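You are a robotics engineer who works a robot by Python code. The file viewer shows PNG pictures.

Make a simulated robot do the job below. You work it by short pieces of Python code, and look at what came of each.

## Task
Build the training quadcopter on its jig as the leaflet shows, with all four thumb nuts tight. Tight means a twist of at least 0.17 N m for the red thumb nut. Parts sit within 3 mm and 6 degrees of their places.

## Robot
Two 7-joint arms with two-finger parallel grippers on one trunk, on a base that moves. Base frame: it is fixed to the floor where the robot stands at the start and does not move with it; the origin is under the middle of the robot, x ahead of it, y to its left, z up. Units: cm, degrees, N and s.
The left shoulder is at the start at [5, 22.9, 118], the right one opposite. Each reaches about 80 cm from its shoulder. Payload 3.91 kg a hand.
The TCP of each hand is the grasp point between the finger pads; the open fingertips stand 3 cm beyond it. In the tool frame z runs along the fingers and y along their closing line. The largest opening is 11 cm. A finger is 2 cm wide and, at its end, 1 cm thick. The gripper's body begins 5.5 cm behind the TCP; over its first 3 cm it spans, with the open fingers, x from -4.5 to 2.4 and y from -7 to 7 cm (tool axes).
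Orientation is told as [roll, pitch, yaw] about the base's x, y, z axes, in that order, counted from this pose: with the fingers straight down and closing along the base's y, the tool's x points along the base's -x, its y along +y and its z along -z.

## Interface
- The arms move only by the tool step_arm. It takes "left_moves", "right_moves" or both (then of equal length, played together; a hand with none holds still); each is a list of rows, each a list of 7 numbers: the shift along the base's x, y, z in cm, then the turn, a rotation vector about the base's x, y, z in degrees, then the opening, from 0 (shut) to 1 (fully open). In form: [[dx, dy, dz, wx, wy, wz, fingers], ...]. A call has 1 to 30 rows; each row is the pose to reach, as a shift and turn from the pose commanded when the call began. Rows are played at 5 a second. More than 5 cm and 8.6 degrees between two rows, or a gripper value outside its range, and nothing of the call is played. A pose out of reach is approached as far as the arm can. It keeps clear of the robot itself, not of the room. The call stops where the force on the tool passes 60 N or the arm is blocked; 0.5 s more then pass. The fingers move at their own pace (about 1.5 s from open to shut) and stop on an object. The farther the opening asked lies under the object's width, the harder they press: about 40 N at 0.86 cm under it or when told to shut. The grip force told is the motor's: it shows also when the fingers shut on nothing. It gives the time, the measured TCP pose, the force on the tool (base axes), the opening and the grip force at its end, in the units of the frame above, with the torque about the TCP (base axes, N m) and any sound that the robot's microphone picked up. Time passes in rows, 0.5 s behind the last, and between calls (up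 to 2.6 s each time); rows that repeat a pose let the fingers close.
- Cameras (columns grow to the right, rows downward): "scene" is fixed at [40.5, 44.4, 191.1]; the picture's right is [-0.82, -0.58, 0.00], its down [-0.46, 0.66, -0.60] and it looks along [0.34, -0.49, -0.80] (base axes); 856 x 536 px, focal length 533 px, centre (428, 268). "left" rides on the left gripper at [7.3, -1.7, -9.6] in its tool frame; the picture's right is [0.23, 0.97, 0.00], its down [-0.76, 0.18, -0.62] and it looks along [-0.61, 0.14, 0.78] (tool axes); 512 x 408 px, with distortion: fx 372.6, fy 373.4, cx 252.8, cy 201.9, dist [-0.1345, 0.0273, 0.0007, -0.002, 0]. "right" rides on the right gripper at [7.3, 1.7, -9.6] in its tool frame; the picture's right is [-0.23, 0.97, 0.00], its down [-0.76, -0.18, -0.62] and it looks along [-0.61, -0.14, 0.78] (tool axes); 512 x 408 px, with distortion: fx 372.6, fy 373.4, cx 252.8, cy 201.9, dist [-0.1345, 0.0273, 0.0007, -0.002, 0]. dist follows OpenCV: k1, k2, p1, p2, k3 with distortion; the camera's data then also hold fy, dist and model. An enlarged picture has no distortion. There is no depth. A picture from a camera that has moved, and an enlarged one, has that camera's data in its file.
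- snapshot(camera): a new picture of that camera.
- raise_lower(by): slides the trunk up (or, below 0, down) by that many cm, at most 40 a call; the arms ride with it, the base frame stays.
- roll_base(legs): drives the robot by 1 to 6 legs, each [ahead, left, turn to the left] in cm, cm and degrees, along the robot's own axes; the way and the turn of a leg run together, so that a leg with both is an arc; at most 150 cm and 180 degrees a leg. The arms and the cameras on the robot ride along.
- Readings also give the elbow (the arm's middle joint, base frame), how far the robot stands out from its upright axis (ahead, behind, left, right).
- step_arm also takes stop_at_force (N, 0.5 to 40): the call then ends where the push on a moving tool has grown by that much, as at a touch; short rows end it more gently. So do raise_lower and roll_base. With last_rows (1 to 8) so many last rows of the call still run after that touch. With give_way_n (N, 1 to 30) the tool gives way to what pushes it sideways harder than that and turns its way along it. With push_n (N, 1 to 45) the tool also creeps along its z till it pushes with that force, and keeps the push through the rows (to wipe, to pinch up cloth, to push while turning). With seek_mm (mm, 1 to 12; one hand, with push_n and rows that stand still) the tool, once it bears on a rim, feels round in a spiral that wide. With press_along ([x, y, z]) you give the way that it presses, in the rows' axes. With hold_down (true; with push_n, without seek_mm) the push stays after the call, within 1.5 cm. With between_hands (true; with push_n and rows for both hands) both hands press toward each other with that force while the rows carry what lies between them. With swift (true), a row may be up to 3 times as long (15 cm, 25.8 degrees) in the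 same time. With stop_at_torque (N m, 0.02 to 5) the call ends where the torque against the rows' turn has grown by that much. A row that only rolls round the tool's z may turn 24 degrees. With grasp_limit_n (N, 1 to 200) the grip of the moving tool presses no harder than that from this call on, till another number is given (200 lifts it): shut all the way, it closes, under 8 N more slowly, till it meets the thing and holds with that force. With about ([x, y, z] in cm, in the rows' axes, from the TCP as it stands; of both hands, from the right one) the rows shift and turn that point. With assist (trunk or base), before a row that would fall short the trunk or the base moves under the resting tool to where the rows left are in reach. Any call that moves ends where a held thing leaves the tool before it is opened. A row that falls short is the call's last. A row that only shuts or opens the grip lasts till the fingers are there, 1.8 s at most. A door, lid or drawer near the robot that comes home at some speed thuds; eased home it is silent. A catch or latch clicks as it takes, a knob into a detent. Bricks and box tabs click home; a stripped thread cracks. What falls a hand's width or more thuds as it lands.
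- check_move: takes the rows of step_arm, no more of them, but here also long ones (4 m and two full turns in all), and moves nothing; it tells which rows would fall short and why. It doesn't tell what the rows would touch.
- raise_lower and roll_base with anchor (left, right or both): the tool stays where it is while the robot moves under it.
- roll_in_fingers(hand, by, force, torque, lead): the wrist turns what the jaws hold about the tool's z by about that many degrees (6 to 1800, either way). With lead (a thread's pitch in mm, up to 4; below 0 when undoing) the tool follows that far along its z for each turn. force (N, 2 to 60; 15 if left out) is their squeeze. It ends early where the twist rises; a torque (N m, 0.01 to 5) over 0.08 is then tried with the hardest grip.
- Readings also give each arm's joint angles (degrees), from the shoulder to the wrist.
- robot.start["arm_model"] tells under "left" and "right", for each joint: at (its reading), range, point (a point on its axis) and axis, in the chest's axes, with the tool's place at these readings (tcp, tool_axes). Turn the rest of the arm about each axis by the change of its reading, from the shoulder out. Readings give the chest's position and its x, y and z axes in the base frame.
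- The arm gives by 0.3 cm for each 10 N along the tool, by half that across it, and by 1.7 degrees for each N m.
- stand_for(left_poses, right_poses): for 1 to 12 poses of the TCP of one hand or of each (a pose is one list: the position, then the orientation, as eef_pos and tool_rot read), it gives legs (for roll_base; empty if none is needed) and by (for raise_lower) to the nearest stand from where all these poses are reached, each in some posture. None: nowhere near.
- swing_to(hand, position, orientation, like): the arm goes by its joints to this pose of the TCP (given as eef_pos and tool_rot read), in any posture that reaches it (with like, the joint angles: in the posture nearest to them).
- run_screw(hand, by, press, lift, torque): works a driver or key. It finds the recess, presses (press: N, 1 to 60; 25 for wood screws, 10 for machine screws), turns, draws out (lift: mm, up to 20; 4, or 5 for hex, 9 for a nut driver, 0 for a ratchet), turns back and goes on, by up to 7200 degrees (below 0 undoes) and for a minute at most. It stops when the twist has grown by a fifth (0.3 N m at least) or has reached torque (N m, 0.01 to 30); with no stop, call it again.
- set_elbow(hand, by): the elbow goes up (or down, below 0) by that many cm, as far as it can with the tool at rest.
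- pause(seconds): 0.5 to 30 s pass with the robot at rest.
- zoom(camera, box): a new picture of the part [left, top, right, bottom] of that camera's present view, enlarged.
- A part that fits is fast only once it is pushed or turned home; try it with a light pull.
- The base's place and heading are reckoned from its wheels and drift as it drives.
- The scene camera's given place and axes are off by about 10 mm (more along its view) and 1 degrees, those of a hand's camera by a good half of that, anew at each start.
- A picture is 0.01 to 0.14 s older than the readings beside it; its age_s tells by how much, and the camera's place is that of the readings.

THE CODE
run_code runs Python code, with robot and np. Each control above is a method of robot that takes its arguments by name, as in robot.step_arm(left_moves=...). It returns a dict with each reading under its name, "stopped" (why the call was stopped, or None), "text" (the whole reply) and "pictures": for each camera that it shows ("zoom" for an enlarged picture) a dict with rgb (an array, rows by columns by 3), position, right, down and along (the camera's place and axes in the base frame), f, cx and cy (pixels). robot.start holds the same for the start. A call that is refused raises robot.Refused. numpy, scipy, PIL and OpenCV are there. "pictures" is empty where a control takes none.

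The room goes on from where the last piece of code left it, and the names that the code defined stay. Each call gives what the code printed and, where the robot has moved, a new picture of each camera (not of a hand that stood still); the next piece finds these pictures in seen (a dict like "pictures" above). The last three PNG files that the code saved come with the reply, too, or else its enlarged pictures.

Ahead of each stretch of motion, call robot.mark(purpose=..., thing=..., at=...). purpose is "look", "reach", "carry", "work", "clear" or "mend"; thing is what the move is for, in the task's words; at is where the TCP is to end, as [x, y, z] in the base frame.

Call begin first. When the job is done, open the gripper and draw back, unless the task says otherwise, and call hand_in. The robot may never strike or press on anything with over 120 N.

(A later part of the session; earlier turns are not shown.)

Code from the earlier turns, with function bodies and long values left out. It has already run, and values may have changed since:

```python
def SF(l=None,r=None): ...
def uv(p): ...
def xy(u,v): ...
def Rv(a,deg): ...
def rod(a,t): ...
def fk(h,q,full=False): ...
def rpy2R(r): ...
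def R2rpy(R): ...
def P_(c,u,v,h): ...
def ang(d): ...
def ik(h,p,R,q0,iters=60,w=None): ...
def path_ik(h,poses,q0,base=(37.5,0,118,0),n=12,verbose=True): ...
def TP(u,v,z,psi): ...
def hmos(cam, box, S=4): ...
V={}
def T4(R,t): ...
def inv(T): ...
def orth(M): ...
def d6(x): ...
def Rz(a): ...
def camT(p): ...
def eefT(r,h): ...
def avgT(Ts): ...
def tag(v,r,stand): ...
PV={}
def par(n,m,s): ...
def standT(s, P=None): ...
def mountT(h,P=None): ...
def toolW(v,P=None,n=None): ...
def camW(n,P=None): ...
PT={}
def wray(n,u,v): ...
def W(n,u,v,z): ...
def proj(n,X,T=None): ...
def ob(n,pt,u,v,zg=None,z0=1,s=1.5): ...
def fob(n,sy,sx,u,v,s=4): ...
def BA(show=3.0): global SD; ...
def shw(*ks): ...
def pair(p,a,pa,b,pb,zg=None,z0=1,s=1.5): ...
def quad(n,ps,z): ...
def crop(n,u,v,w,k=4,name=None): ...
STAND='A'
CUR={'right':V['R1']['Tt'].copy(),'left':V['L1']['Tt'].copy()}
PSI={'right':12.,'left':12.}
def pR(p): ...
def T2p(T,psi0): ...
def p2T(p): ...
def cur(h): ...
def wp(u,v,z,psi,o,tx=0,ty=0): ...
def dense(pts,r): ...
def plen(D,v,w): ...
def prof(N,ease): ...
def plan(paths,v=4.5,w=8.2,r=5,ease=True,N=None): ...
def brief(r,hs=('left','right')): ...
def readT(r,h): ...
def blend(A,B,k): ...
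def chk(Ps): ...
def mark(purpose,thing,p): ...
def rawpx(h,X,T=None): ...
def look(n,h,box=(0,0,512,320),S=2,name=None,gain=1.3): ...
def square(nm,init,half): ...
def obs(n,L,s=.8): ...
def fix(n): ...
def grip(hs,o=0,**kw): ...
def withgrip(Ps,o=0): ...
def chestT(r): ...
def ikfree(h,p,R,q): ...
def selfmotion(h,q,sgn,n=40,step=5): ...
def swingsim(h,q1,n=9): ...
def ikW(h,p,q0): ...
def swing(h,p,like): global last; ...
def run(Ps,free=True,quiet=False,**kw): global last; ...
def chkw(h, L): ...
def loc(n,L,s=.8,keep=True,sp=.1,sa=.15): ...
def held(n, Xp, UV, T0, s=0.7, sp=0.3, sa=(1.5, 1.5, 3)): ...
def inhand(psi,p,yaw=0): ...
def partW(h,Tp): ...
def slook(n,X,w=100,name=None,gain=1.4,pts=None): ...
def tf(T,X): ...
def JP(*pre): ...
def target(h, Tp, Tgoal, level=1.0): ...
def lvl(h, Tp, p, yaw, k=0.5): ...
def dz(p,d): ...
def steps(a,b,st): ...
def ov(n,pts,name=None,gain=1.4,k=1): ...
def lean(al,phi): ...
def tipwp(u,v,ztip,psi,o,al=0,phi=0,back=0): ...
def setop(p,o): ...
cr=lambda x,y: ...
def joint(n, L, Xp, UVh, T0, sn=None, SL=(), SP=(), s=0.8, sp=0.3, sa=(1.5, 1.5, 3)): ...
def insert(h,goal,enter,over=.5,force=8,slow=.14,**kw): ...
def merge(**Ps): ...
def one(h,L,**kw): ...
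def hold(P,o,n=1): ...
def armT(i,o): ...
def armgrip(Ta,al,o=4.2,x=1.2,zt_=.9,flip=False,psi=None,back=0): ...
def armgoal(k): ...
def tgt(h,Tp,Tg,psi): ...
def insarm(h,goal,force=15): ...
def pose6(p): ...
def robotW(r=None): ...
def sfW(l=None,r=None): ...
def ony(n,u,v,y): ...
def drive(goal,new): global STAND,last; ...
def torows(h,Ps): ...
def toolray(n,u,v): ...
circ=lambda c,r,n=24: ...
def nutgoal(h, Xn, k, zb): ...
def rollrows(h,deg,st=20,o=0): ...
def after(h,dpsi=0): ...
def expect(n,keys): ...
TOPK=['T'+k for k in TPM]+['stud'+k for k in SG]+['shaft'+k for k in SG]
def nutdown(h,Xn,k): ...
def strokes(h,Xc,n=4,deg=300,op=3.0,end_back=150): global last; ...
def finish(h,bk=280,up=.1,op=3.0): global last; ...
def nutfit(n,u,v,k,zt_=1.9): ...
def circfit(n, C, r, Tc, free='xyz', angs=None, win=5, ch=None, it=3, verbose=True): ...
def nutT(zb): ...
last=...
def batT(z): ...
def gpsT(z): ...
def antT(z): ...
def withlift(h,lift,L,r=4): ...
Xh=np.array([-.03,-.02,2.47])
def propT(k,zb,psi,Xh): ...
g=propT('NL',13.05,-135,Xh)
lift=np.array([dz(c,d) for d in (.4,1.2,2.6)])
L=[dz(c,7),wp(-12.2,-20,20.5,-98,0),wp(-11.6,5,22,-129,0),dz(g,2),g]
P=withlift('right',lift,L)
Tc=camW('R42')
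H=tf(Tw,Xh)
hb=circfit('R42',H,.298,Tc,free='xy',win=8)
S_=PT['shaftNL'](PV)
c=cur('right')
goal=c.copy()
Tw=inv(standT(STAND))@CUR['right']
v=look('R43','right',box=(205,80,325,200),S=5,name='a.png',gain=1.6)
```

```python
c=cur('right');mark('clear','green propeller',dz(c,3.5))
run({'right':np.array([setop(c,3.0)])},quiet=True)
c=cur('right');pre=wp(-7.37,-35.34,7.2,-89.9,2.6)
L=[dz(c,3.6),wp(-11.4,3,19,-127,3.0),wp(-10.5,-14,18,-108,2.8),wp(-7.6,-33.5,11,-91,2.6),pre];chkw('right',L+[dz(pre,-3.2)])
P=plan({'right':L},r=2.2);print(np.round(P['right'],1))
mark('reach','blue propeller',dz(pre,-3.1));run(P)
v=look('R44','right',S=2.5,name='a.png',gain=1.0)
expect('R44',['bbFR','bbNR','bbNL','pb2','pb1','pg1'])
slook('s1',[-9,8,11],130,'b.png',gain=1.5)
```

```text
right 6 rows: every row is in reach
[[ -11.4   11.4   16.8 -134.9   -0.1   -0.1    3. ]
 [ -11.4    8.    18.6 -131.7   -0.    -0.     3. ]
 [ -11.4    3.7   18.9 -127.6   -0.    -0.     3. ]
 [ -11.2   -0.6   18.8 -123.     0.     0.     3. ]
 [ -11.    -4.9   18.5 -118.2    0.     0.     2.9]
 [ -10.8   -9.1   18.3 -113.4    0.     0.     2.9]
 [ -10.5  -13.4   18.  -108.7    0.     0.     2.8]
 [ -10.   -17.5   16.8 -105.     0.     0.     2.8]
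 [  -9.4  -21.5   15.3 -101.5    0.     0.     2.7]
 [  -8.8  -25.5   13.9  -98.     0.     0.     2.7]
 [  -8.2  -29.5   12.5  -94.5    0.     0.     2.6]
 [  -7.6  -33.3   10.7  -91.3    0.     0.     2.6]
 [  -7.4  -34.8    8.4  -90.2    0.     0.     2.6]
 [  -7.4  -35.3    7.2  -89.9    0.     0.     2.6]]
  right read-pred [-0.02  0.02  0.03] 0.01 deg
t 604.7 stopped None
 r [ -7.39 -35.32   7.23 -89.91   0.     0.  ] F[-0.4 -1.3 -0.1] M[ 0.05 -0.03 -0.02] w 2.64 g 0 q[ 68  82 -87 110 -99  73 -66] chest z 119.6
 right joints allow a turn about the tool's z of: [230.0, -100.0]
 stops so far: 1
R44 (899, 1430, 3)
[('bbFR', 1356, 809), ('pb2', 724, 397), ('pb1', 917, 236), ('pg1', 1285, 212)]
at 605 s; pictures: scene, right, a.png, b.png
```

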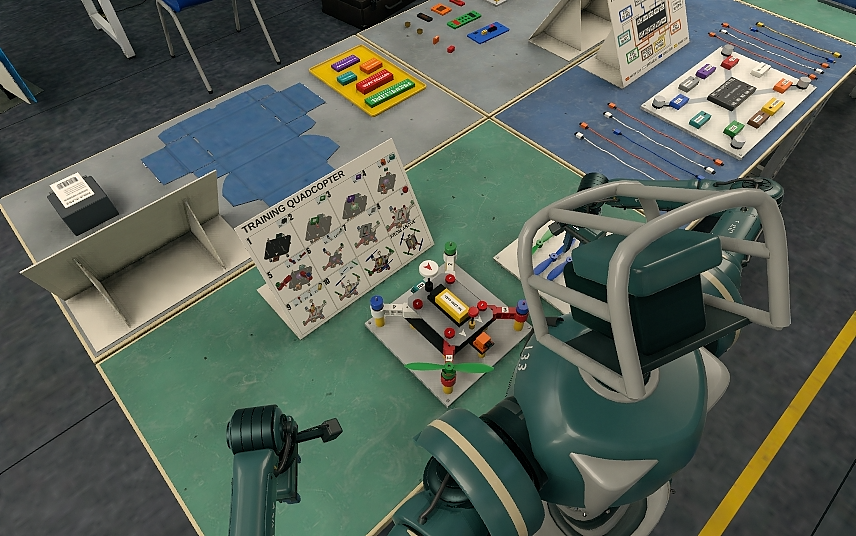

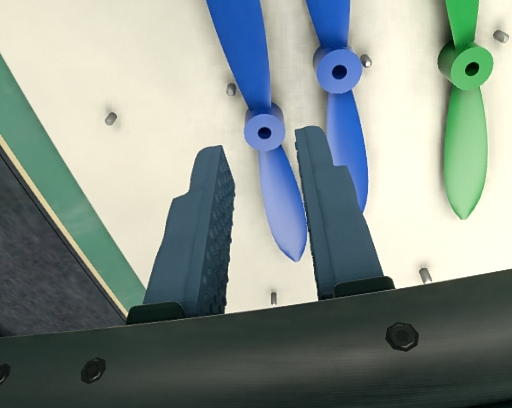

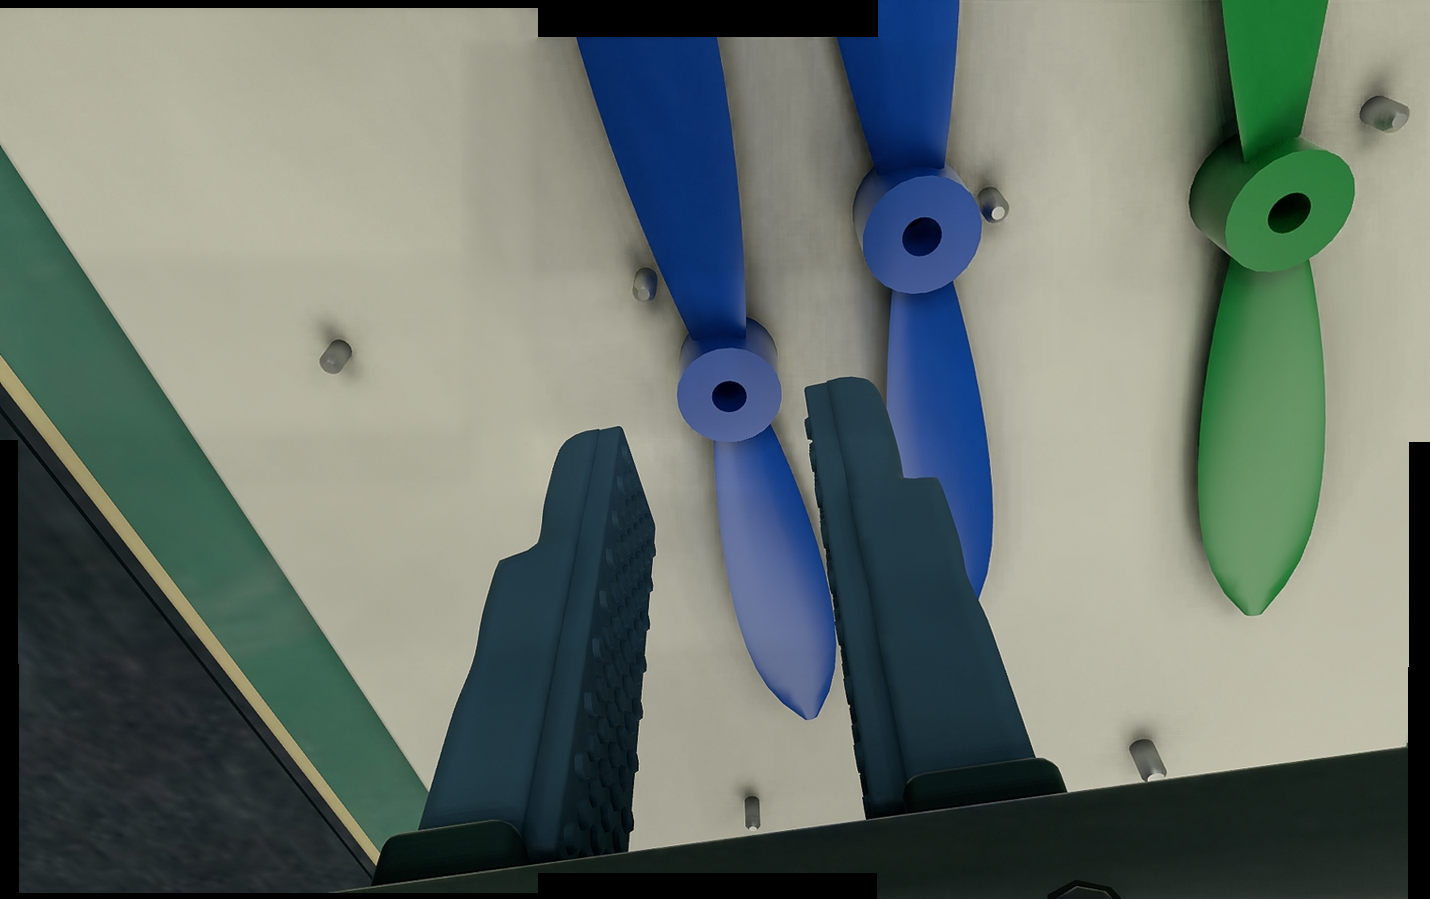

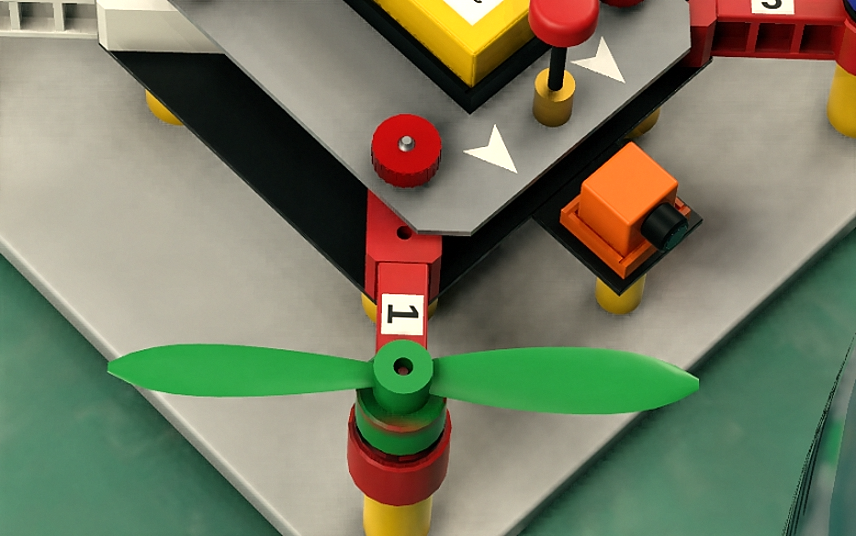

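```python
loc('R44',[('pb2',729,396.5),('pb1',922,236.5),('pg1',1289,212.5)],keep=True)
hb=circfit('R44',PT['pb2'](PV),.898,camW('R44'),free='xy',win=5)
g=wp(hb[0],hb[1],4.15,-89.9,2.6);mark('reach','blue propeller',g)
c=cur('right');rows=steps(c,dz(g,.5),.9)+[g,setop(g,0)]
run({'right':np.array(rows)})
def hubinhand(n,H0):
    v=look(n,'right',box=(200,105,330,215),S=5);Tc=camW(n)
    hb=circfit(n,H0,.898,Tc,free='xyz',win=16,angs=np.r_[40:140:3,220:320:3]+(PSI['right']+90))
    ho=circfit(n,hb[:3],.298,Tc,free='xy',win=6)
    X=tf(inv(toolW(V[n],None,n)),ho[:3]);print('hub top in tool',X);ov(n,circ(ho[:3],.898),'a.png',k=1.2,gain=1.2);return X
Xh=hubinhand('R45',hb[:3])
```

```text
R44 dv [ 0.04 -0.08 -0.04  0.01  0.   -0.01] res [[-0.1, 0.1], [0.0, -0.2], [0.0, 0.0]]
fix right [ -7.43 -35.29   7.28 -89.89  -0.03   0.05   2.6 ]
R44 [-7.369, -35.334, 2.117, 0.898] n 72 med 0.25
  right read-pred [ 0.07 -0.16  0.11] 0.01 deg
t 606.3 stopped None
 r [ -7.3  -35.5    4.26 -89.91   0.     0.  ] F[-0.3 -1.2 -0.3] M[ 0.01  0.01 -0.01] w 1.62 g 40 q[  69   80  -94  107 -101   68  -66] chest z 119.5
 right joints allow a turn about the tool's z of: [230.0, -100.0]
 stops so far: 1
R45 (560, 660, 3)
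R45 [-7.342, -35.313, 2.095, 0.898] n 67 med 0.24
R45 [-7.342, -35.313, 2.095, 0.298] n 72 med 0.04
hub top in tool [ 0.07 -0.02  2.08]
at 606 s; pictures: scene, right, a.png
```

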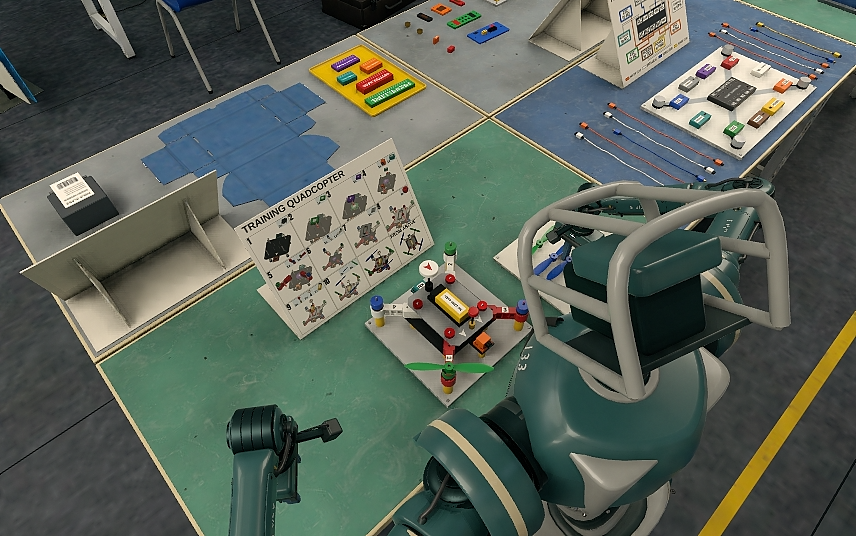

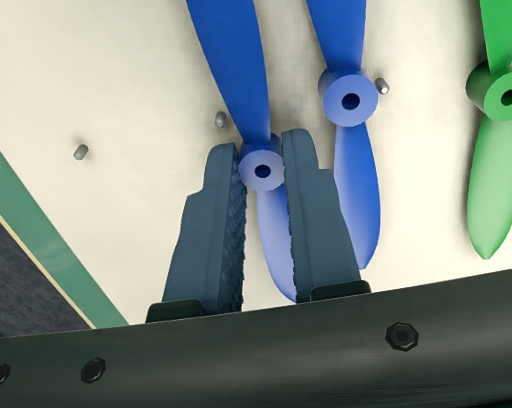

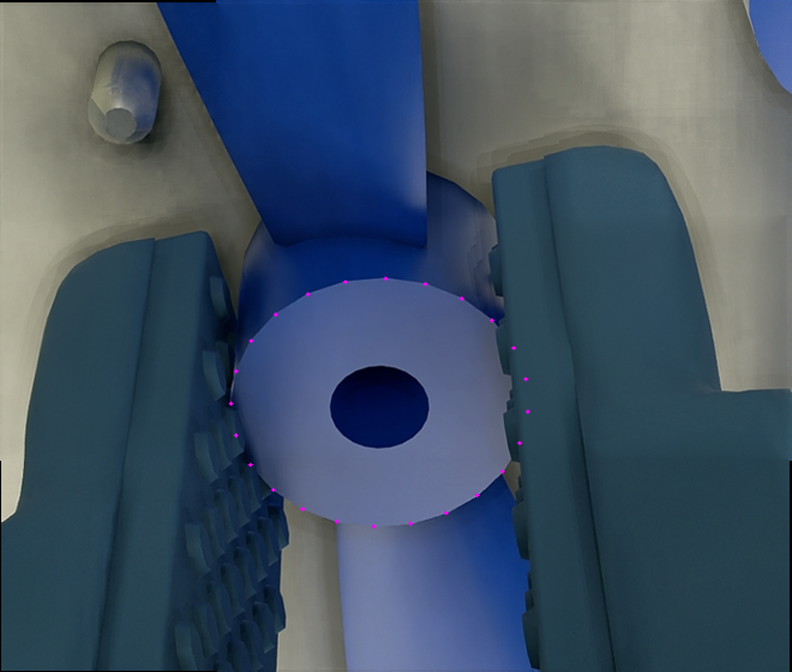

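```python
c=cur('right');g=propT('NR',13.05,-45,Xh);mark('carry','blue propeller',dz(g,-2.05))
lift=np.array([dz(c,d) for d in (.4,1.2,2.6)])
L=[dz(c,7),wp(-8.5,-28,17.5,-77,0),wp(-10.8,-14,19,-50,0),dz(g,1.5),g]
chkw('right',L+[dz(g,-2.6)])
P=withlift('right',lift,L,r=3);print(np.round(P,1));run({'right':P})
v=look('R46','right',S=2.5,name='a.png',gain=1.3)
expect('R46',TOPK+['boltFR','boltFL','boltNL','boltNR','bbNL','bbFL','pb1','pg1'])
```

```text
right 6 rows: every row is in reach
[[ -7.4 -35.3   4.6 -89.9   0.    0.    0. ]
 [ -7.4 -35.3   5.4 -89.9   0.    0.    0. ]
 [ -7.4 -35.3   6.8 -89.9   0.    0.    0. ]
 [ -7.4 -35.3   8.9 -89.8   0.    0.    0. ]
 [ -7.7 -33.5  12.7 -86.6   0.    0.    0. ]
 [ -8.2 -30.2  15.6 -80.9   0.    0.    0. ]
 [ -8.8 -26.4  17.6 -74.    0.    0.    0. ]
 [ -9.4 -22.3  18.1 -66.1   0.    0.    0. ]
 [-10.1 -18.2  18.5 -58.2   0.    0.    0. ]
 [-10.8 -14.1  18.8 -50.3   0.    0.    0. ]
 [-11.2 -11.7  17.8 -45.6   0.    0.    0. ]
 [-11.3 -11.3  16.5 -45.    0.    0.    0. ]]
  right read-pred [ 0.1   0.04 -0.02] 0.28 deg
t 609.1 stopped None
 r [-11.15 -11.31  16.52 -45.01  -0.    -0.28] F[ 0.1  0.  -0.3] M[ 0.01  0.01 -0.03] w 1.62 g 40 q[ 82  55 -86 136 -95  91 -59] chest z 119.3
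 right joints allow a turn about the tool's z of: [230.0, -110.0]
 stops so far: 1
R46 (899, 1430, 3)
[('TwRo', 1257, 95), ('TwRi', 1339, 4), ('TnR', 1278, 34), ('ThNR', 1207, 217), ('studNR', 1247, 250), ('shaftNR', 717, 410), ('boltFR', 1281, 623), ('boltNR', 619, 227), ('bbNL', 347, 442), ('bbFL', 931, 714), ('pb1', 581, 790), ('pg1', 685, 844)]
at 609 s; pictures: scene, right, a.png
```

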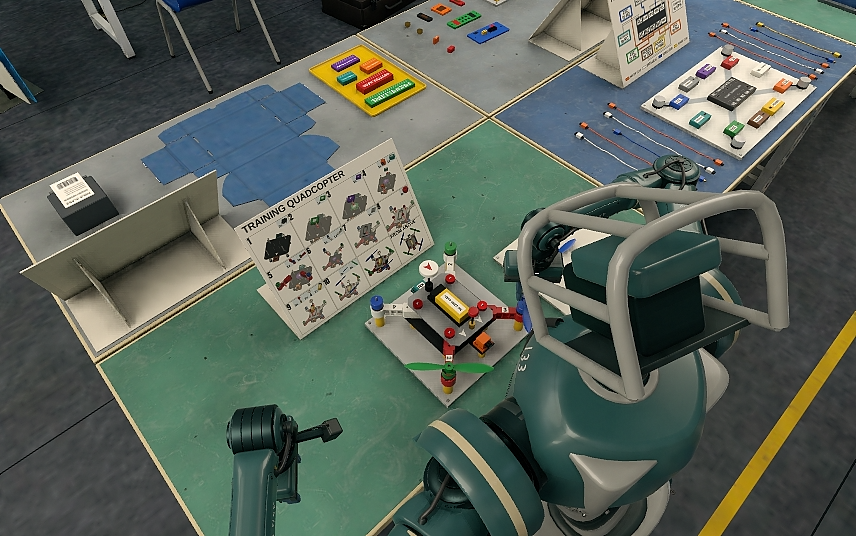

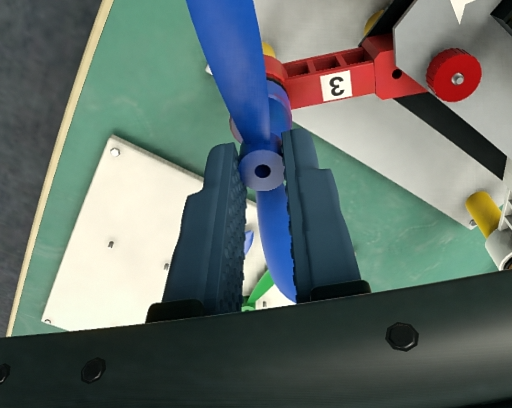

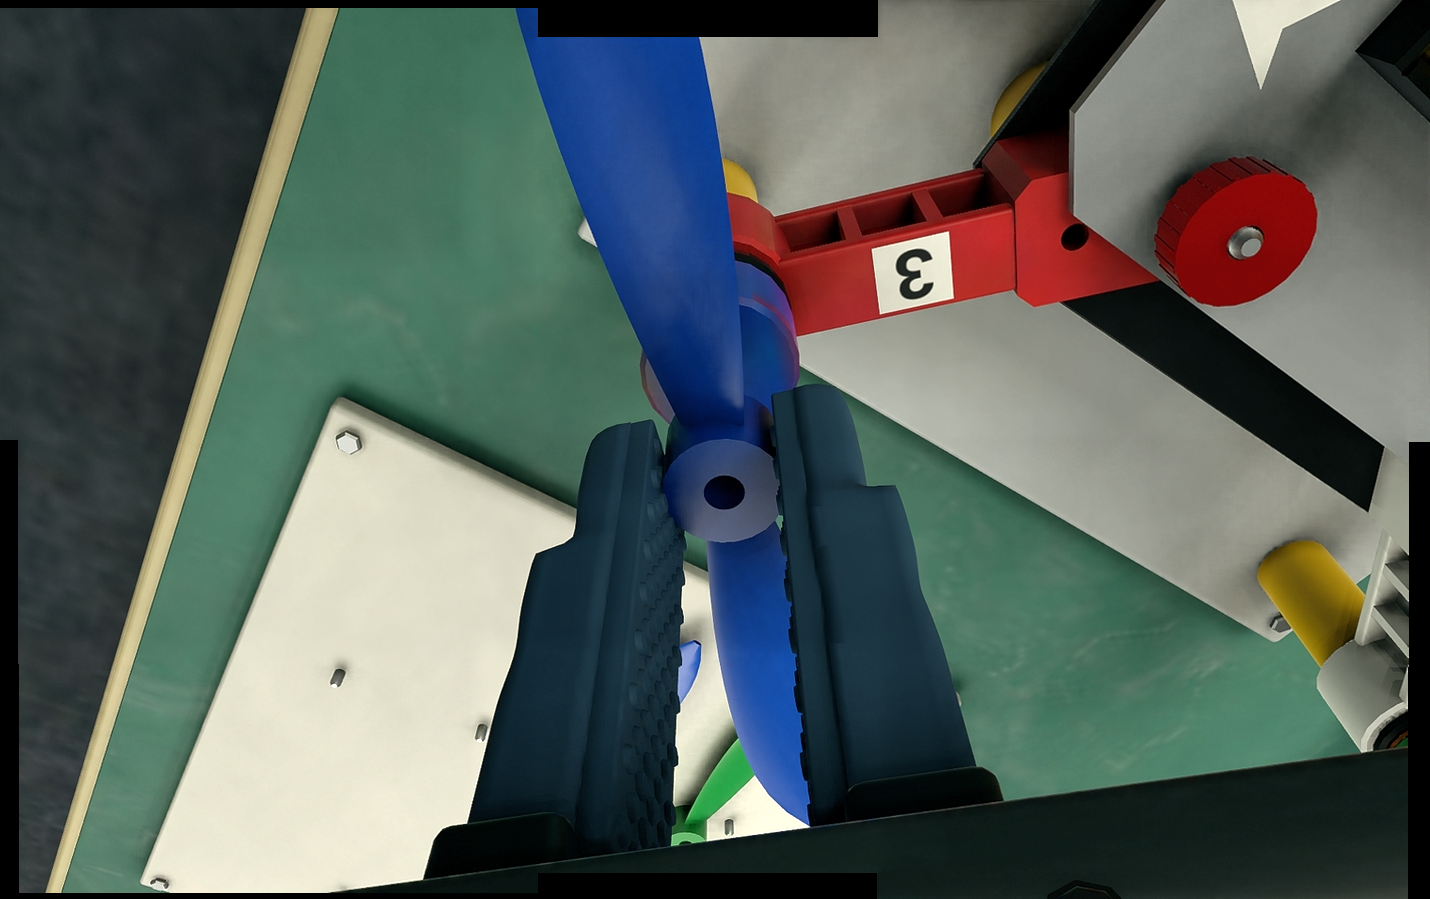

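```python
loc('R46',[('TwRo',1261,90),('TnR',1283,29),('studNR',1251,246),('bbNL',348,442),('bbNR',160,884),('boltFR',1281,622)],keep=False)
def hubmotor(n0,n,k):
    v=look(n,'right',box=(205,80,325,200),S=5);v['Tt']=V[n0]['Tt'];PV['dv'+n]=PV['dv'+n0];Tc=camW(n)
    Tw=toolW(V[n0],None,n0);H=tf(Tw,Xh)
    hb=circfit(n,H,.298,Tc,free='xy',win=8);print('hub',H,hb,'in tool',tf(inv(Tw),hb[:3]))
    S_=PT['shaft'+k](PV);print(S_)
    m=circfit(n,[S_[0],S_[1],10.88],1.39,Tc,free='xy',angs=np.r_[-70:20:3,115:165:3]+PSI['right']+135,win=14)
    ov(n,circ(hb[:3],.898)+circ(m[:3],1.39,36),'a.png',k=1.8,gain=1.8)
    slook('s1',[S_[0],S_[1],12],40,'b.png',gain=1.8,pts=circ(m[:3],1.39,24)+circ([hb[0],hb[1],hb[2]-1.4],.9,16)+circ([m[0],m[1],11],.25,8))
    return hb,m
hb,m=hubmotor('R46','R47','NR')
```

```text
R46 dv [-0.04 -0.06  0.01 -0.04 -0.03  0.05] res [[-0.2, 0.6], [-0.5, 0.3], [0.1, 0.0], [0.3, -0.8], [-1.4, 0.2], [2.0, -1.0]]
fix right [-11.19 -11.38  16.53 -45.06   0.01  -0.25   0.  ]
R47 (613, 615, 3)
R47 [-11.244, -11.343, 14.447, 0.298] n 72 med 0.14
hub [-11.24 -11.34  14.45] [-11.24 -11.34  14.45   0.3 ] in tool [ 0.07 -0.02  2.08]
[-11.31 -11.31  12.03]
R47 [-11.351, -11.235, 10.88, 1.39] n 47 med 0.66
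at 609 s; pictures: a.png, b.png
```

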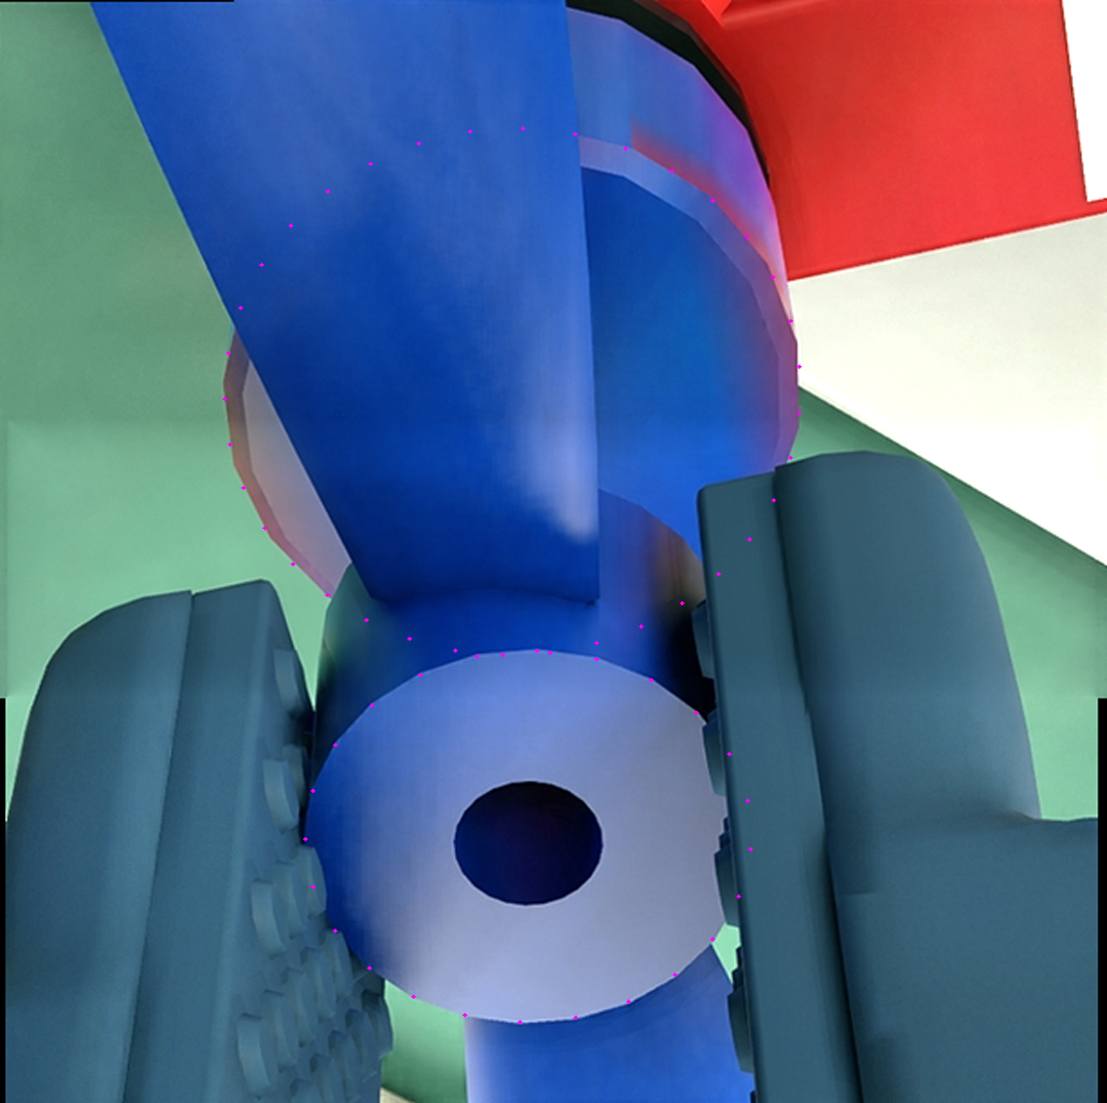

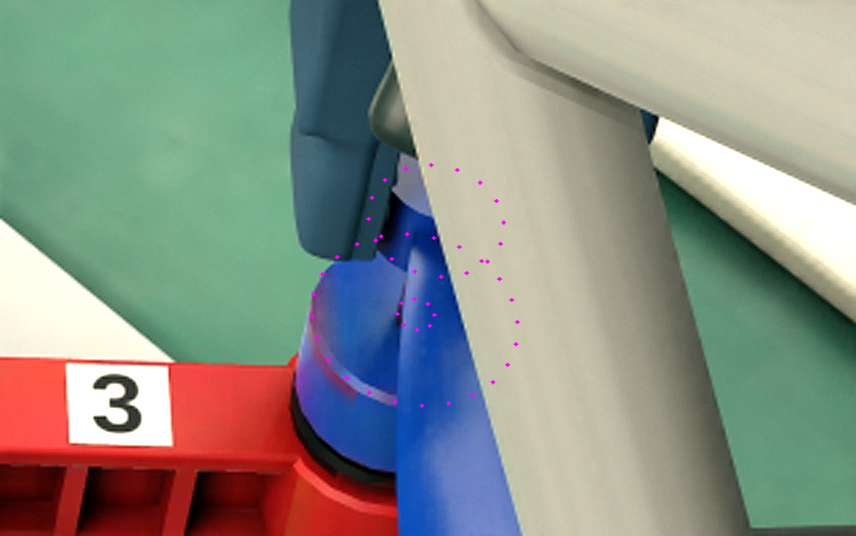

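```python
def propdown(hb,xy,thing):
    c=cur('right');goal=c.copy();goal[:3]+=np.array([xy[0],xy[1],12.4])-hb[:3];goal[4:6]*=.5;mark('carry',thing,goal)
    insert('right',goal,1.05,over=.5,force=7)
    Tw=inv(standT(STAND))@CUR['right'];print('hub top',tf(Tw,Xh))
propdown(hb,(-11.355,-11.235),'blue propeller')
v=look('R48','right',box=(205,80,325,200),S=5,name='a.png',gain=1.9)
```

```text
16 rows; goal [-11.3  -11.27  14.48 -45.06   0.01  -0.12   0.  ]
  right read-pred [0.   0.03 0.45] 0.26 deg
t 613.0 stopped stopped in row 16 (right hand): the force on the tool changed by as much as was asked; the commanded pose now lies on the row's line, as far along as the tool got
 r [-11.3  -11.24  14.44 -45.21  -0.07   0.07] F[-1.5  0.   0.3] M[-0.02  0.    0.01] w 1.62 g 40 q[ 80  55 -88 136 -99  90 -59] chest z 119.2
 right joints allow a turn about the tool's z of: [230.0, -110.0]
 heard: snap
 stops so far: 1
 stopped in row 16 (right hand): the force on the tool changed by as much as was asked; the commanded pose now lies on the row's line, as far along as the tool got
hub top [-11.36 -11.21  12.35]
R48 (613, 615, 3)
at 613 s; pictures: scene, right, a.png
```

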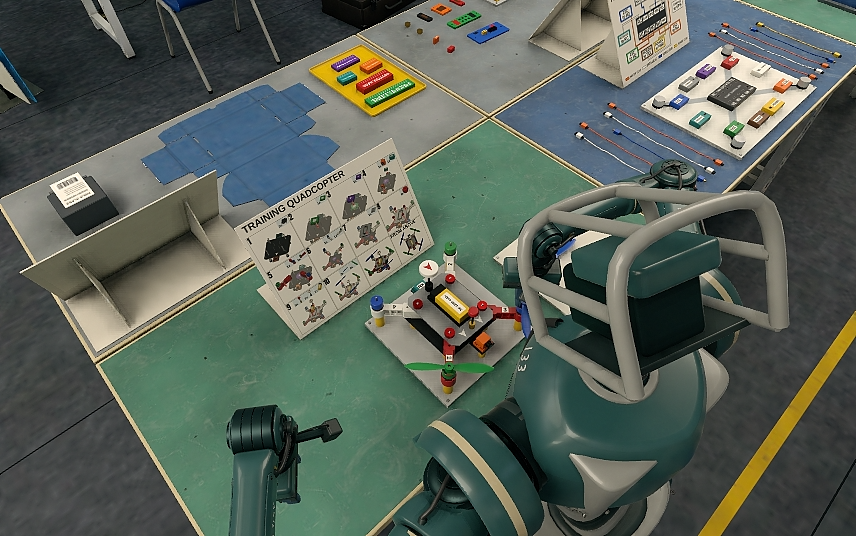

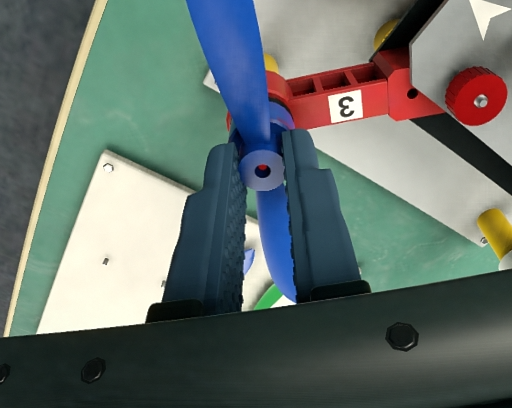

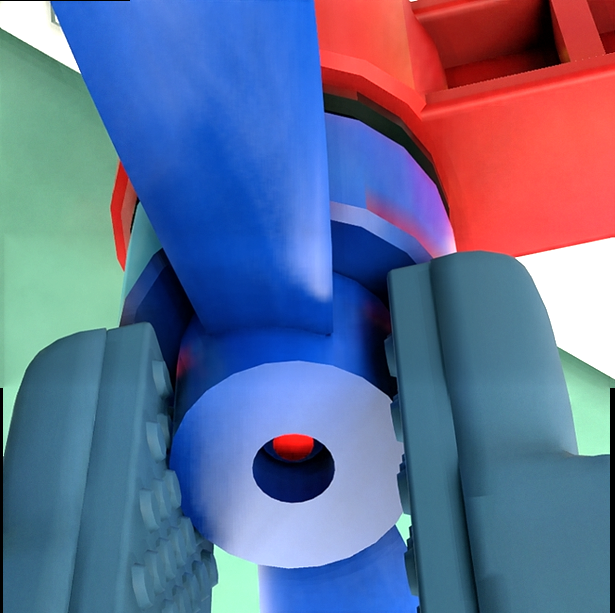

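```python
c=cur('right');mark('clear','blue propeller',dz(c,3.5))
run({'right':np.array([setop(c,3.0)])},quiet=True)
c=cur('right');pre=wp(-3.91,-33.36,7.4,-90.2,2.8)
L=[dz(c,3.8),wp(-8.3,-21,17.8,-66,2.9),wp(-4.2,-32,11.5,-88,2.8),pre];chkw('right',L+[dz(pre,-3.2)])
P=plan({'right':L},r=2.2);print(np.round(P['right'],1))
mark('reach','blue propeller',dz(pre,-2.9));run(P)
v=look('R49','right',S=2.5,name='a.png',gain=1.0)
expect('R49',['bbFR','bbNR','bbNL','pb1','pg1'])
slook('s1',[-10,-10,11],130,'b.png',gain=1.5)
```

```text
right 5 rows: every row is in reach
[[-11.3 -11.3  16.6 -45.3  -0.1   0.1   3. ]
 [-10.4 -14.3  18.1 -51.7  -0.    0.    3. ]
 [ -9.3 -17.9  17.9 -59.4  -0.    0.    2.9]
 [ -8.1 -21.6  17.4 -67.1  -0.    0.    2.9]
 [ -6.8 -25.1  15.5 -74.2   0.    0.    2.9]
 [ -5.5 -28.6  13.5 -81.2   0.    0.    2.8]
 [ -4.3 -31.8  11.1 -87.6   0.    0.    2.8]
 [ -4.  -33.    8.6 -89.6   0.    0.    2.8]
 [ -3.9 -33.4   7.4 -90.2   0.    0.    2.8]]
  right read-pred [ 0.05 -0.11  0.04] 0.13 deg
t 615.9 stopped None
 r [ -3.86 -33.47   7.44 -90.11  -0.    -0.1 ] F[-0.3 -0.4 -0.3] M[ 0.02 -0.01  0.01] w 2.81 g 0 q[ 73  76 -90 105 -99  75 -64] chest z 119.3
 right joints allow a turn about the tool's z of: [230.0, -100.0]
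 stops so far: 1
R49 (899, 1430, 3)
[('bbFR', 1209, 859), ('pb1', 719, 387), ('pg1', 1041, 367)]
at 616 s; pictures: scene, right, a.png, b.png
```

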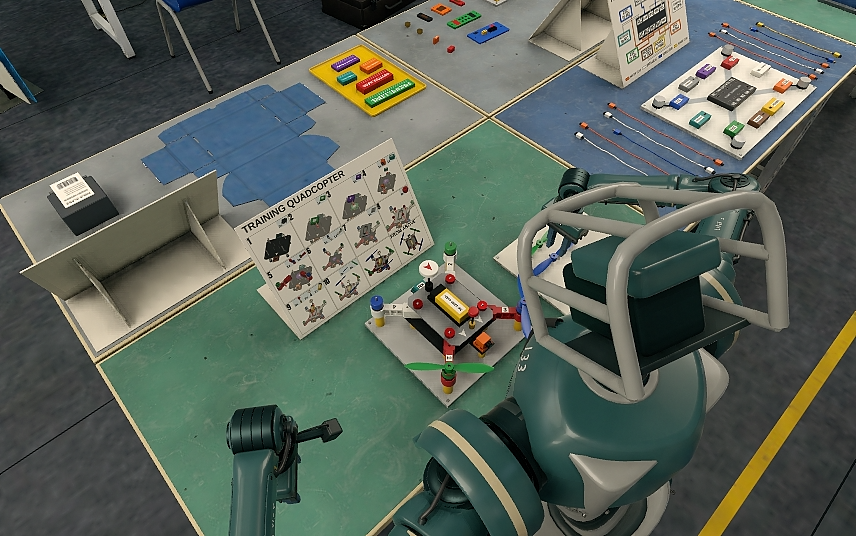

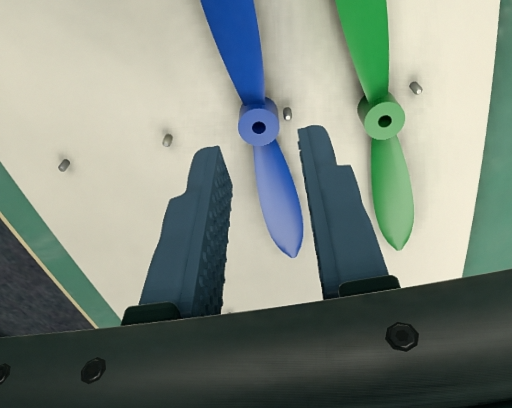

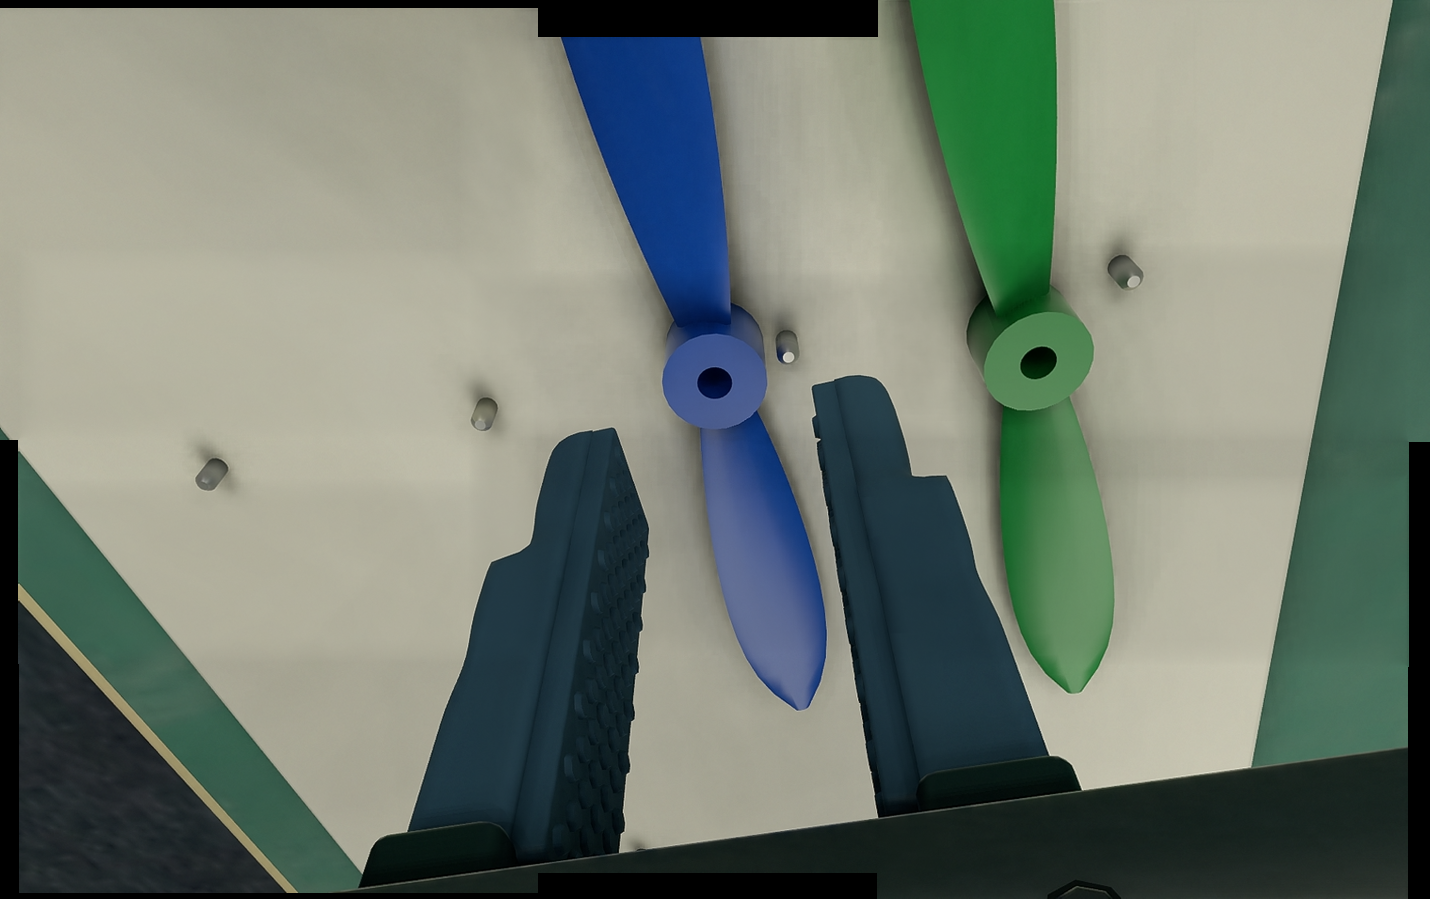

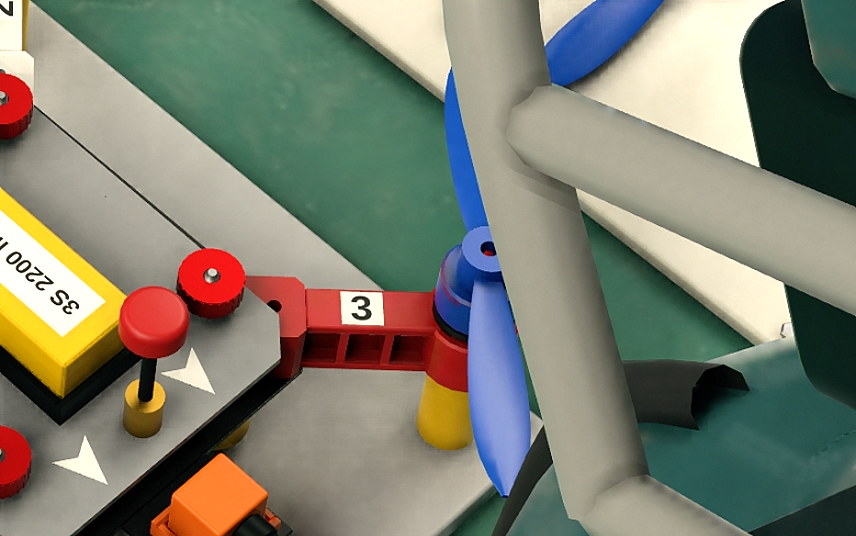

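```python
loc('R49',[('pb1',714.5,383),('pg1',1038.5,363),([-8.43,-33.51,1.4],480.5,424),([-14.26,-33.52,1.4],206,483)],keep=False)
hb=circfit('R49',PT['pb1'](PV),.898,camW('R49'),free='xy',win=5);print('pins',W('R49',788.5,357,1.4),W('R49',1133,282,1.4))
g=wp(hb[0],hb[1],4.45,-90.2,2.8);mark('reach','blue propeller',g)
c=cur('right');rows=steps(c,dz(g,.5),.6)+[dz(g,.2),g]
run({'right':np.array(rows)},stop_at_force=3)
if not last['stopped']: grip(['right'])
Xh=hubinhand('R50',hb[:3])
```

```text
R49 dv [-0.07  0.07 -0.03  0.21 -0.01 -0.  ] res [[0.8, -0.3], [-0.7, 0.2], [0.9, -0.7], [-0.8, 0.9]]
fix right [ -3.77 -33.53   7.44 -90.15  -0.03   0.18   2.8 ]
R49 [-3.923, -33.345, 2.117, 0.898] n 72 med 0.24
pins [ -2.62 -33.52   1.4 ] [  3.21 -33.52   1.4 ]
  right read-pred [-0.09 -0.03  0.11] 0.13 deg
t 618.0 stopped stopped in row 7 (right hand): the force on the tool changed by as much as was asked; the commanded pose now lies on the row's line, as far along as the tool got
 r [ -4.01 -33.37   4.56 -90.11  -0.    -0.1 ] F[-0.6 -0.   0.8] M[-0.01 -0.01  0.  ] w 2.81 g 0 q[  69   74  -91  104 -101   71  -63] chest z 119.3
 right joints allow a turn about the tool's z of: [230.0, -110.0]
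 stops so far: 1
 stopped in row 7 (right hand): the force on the tool changed by as much as was asked; the commanded pose now lies on the row's line, as far along as the tool got
R50 (560, 660, 3)
R50 [-3.956, -33.413, 2.067, 0.898] n 67 med 0.25
R50 [-3.956, -33.414, 2.067, 0.298] n 72 med 0.01
hub top in tool [-0.07  0.07  2.49]
at 618 s; pictures: scene, right, a.png
```

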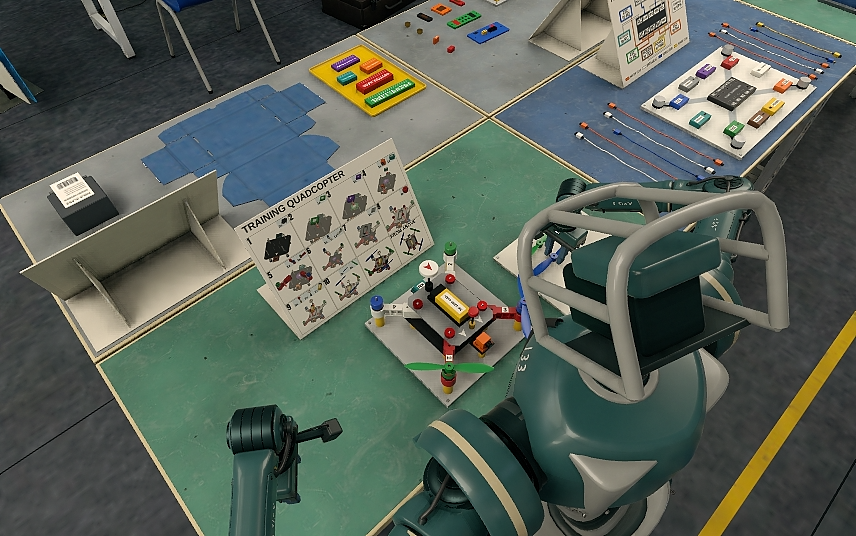

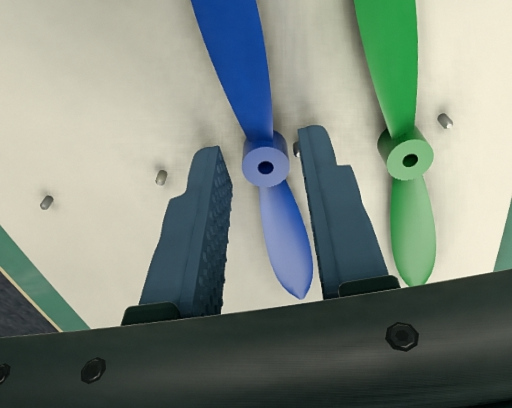

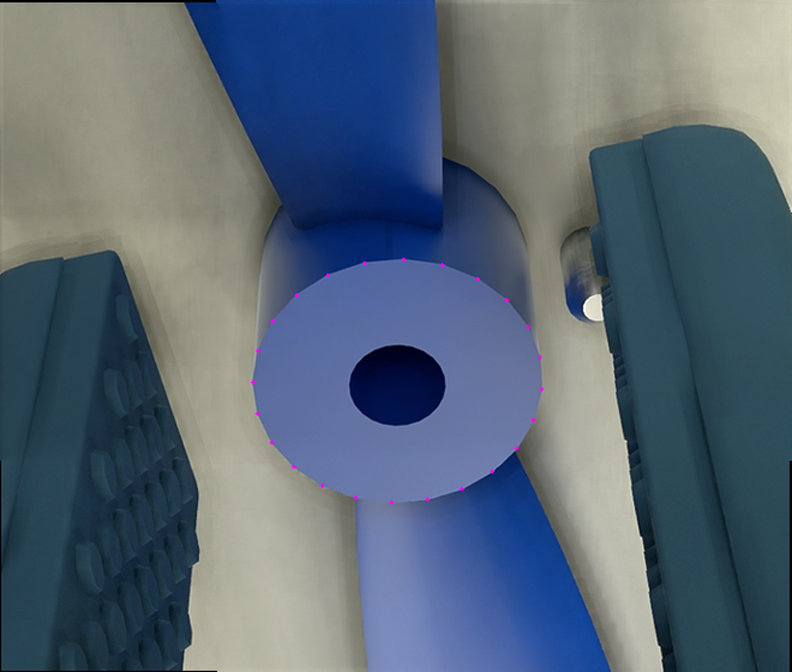

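```python
c=cur('right');g=c.copy();g[:3]+=[.06,-.03,.07]
run({'right':np.array([g,setop(g,0)])})
Xh=hubinhand('R51',hb[:3])
```

```text
right read-pred [ 0.01  0.25 -0.12] 0.10 deg
t 618.7 stopped None
 r [ -3.94 -33.15   4.51 -90.11   0.     0.  ] F[ 0.2 -1.1 -0.6] M[ 0.02 -0.01  0.01] w 1.63 g 40 q[  69   74  -91  103 -101   71  -63] chest z 119.3
 right joints allow a turn about the tool's z of: [230.0, -110.0]
 stops so far: 1
R51 (560, 660, 3)
R51 [-3.97, -33.426, 2.093, 0.898] n 68 med 0.25
R51 [-3.971, -33.427, 2.093, 0.298] n 72 med 0.02
hub top in tool [-0.13 -0.02  2.49]
at 619 s; pictures: scene, right, a.png
```

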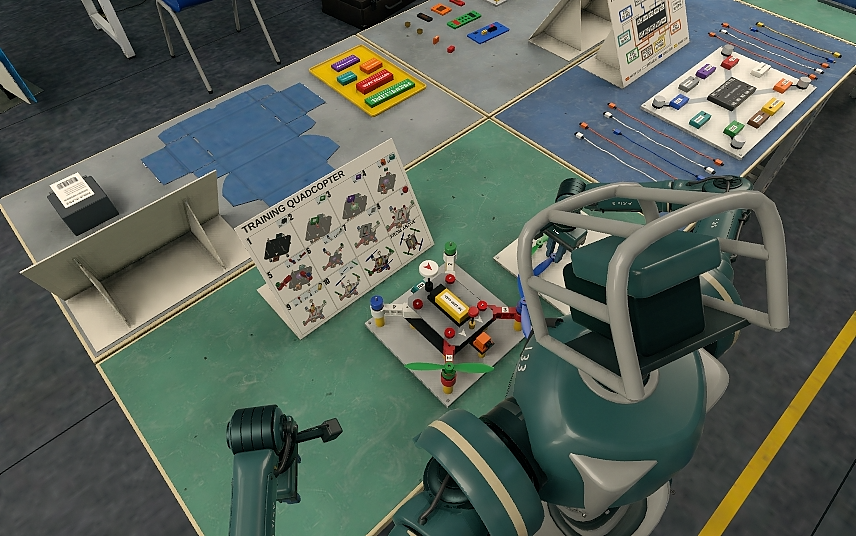

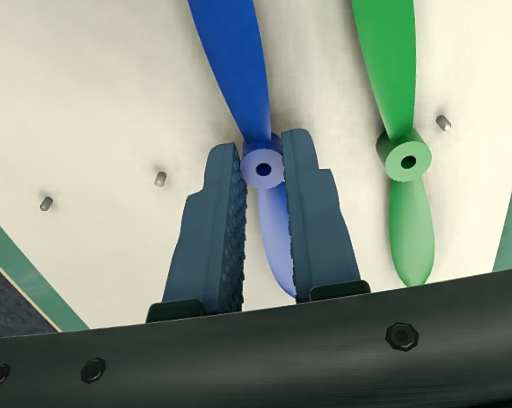

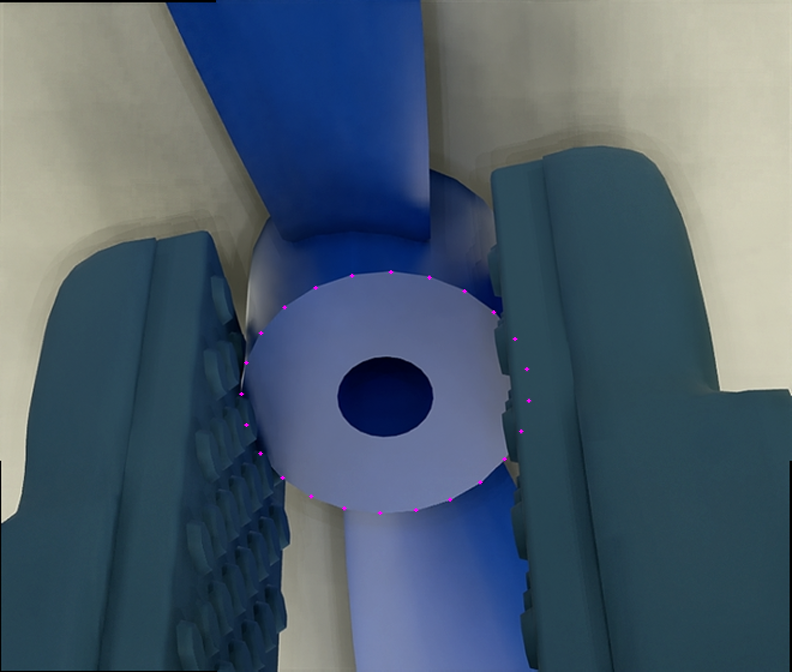

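```python
c=cur('right');g=propT('FL',13.05,-45,Xh);g[:2]+=[.06,-.06];mark('carry','blue propeller',dz(g,-2.05))
lift=np.array([dz(c,d) for d in (.4,1.2,2.6)])
L=[dz(c,8),wp(-.5,-27,19,-84,0),wp(6,-13,23,-69,0),wp(11,6,22.5,-49,0),dz(g,1.8),g]
chkw('right',L+[dz(g,-2.6)])
P=withlift('right',lift,L,r=3.5);print(np.round(P,1));run({'right':P})
v=look('R52','right',S=2.5,name='a.png',gain=1.3)
expect('R52',TOPK+['boltFR','boltFL','boltNL','boltNR'])
```

```text
right 7 rows: every row is in reach
[[ -3.9 -33.4   5.  -90.1  -0.   -0.1   0. ]
 [ -3.9 -33.4   5.8 -90.1  -0.   -0.1   0. ]
 [ -3.9 -33.4   7.2 -90.1  -0.   -0.1   0. ]
 [ -3.9 -33.4   9.4 -90.1  -0.   -0.1   0. ]
 [ -3.3 -32.3  13.4 -89.   -0.   -0.1   0. ]
 [ -1.9 -29.6  16.4 -86.5  -0.   -0.    0. ]
 [ -0.3 -26.4  18.9 -83.3  -0.   -0.    0. ]
 [  1.5 -22.8  20.2 -79.4   0.    0.    0. ]
 [  3.2 -19.   21.3 -75.4   0.    0.    0. ]
 [  5.  -15.2  22.4 -71.3   0.    0.    0. ]
 [  6.4 -11.2  22.9 -67.1   0.    0.    0. ]
 [  7.6  -7.   22.8 -62.7   0.    0.    0. ]
 [  8.7  -2.9  22.7 -58.3   0.    0.    0. ]
 [  9.8   1.3  22.6 -54.    0.    0.    0. ]
 [ 10.7   5.4  22.2 -49.7   0.    0.    0. ]
 [ 11.2   9.2  20.2 -46.6   0.    0.    0. ]
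 [ 11.3  11.1  18.2 -45.2   0.    0.    0. ]
 [ 11.3  11.4  16.9 -45.    0.    0.    0. ]]
  right read-pred [-0.1   0.14  0.09] 0.38 deg
t 622.8 stopped None
 r [ 11.2   11.51  17.04 -45.12   0.35   0.07] F[-0.  -0.4 -0.1] M[ 0.01  0.   -0.01] w 1.64 g 40 q[ 86  -4 -86  59 -95  91 -77] chest z 119.0
 right joints allow a turn about the tool's z of: [250.0, -90.0]
 stops so far: 1
R52 (899, 1430, 3)
[('Tc0', 221, 546), ('Tc1', 216, 557), ('Tc2', 173, 539), ('Tc3', 177, 527), ('Tc4', 208, 580), ('Tc5', 204, 590), ('Tc6', 161, 573), ('Tc7', 165, 562), ('ThFL', 313, 430), ('ThFR', 200, 706), ('studFL', 285, 465), ('studFR', 176, 748), ('shaftFL', 724, 411), ('boltFR', 439, 757), ('boltFL', 816, 187)]
at 623 s; pictures: scene, right, a.png
```

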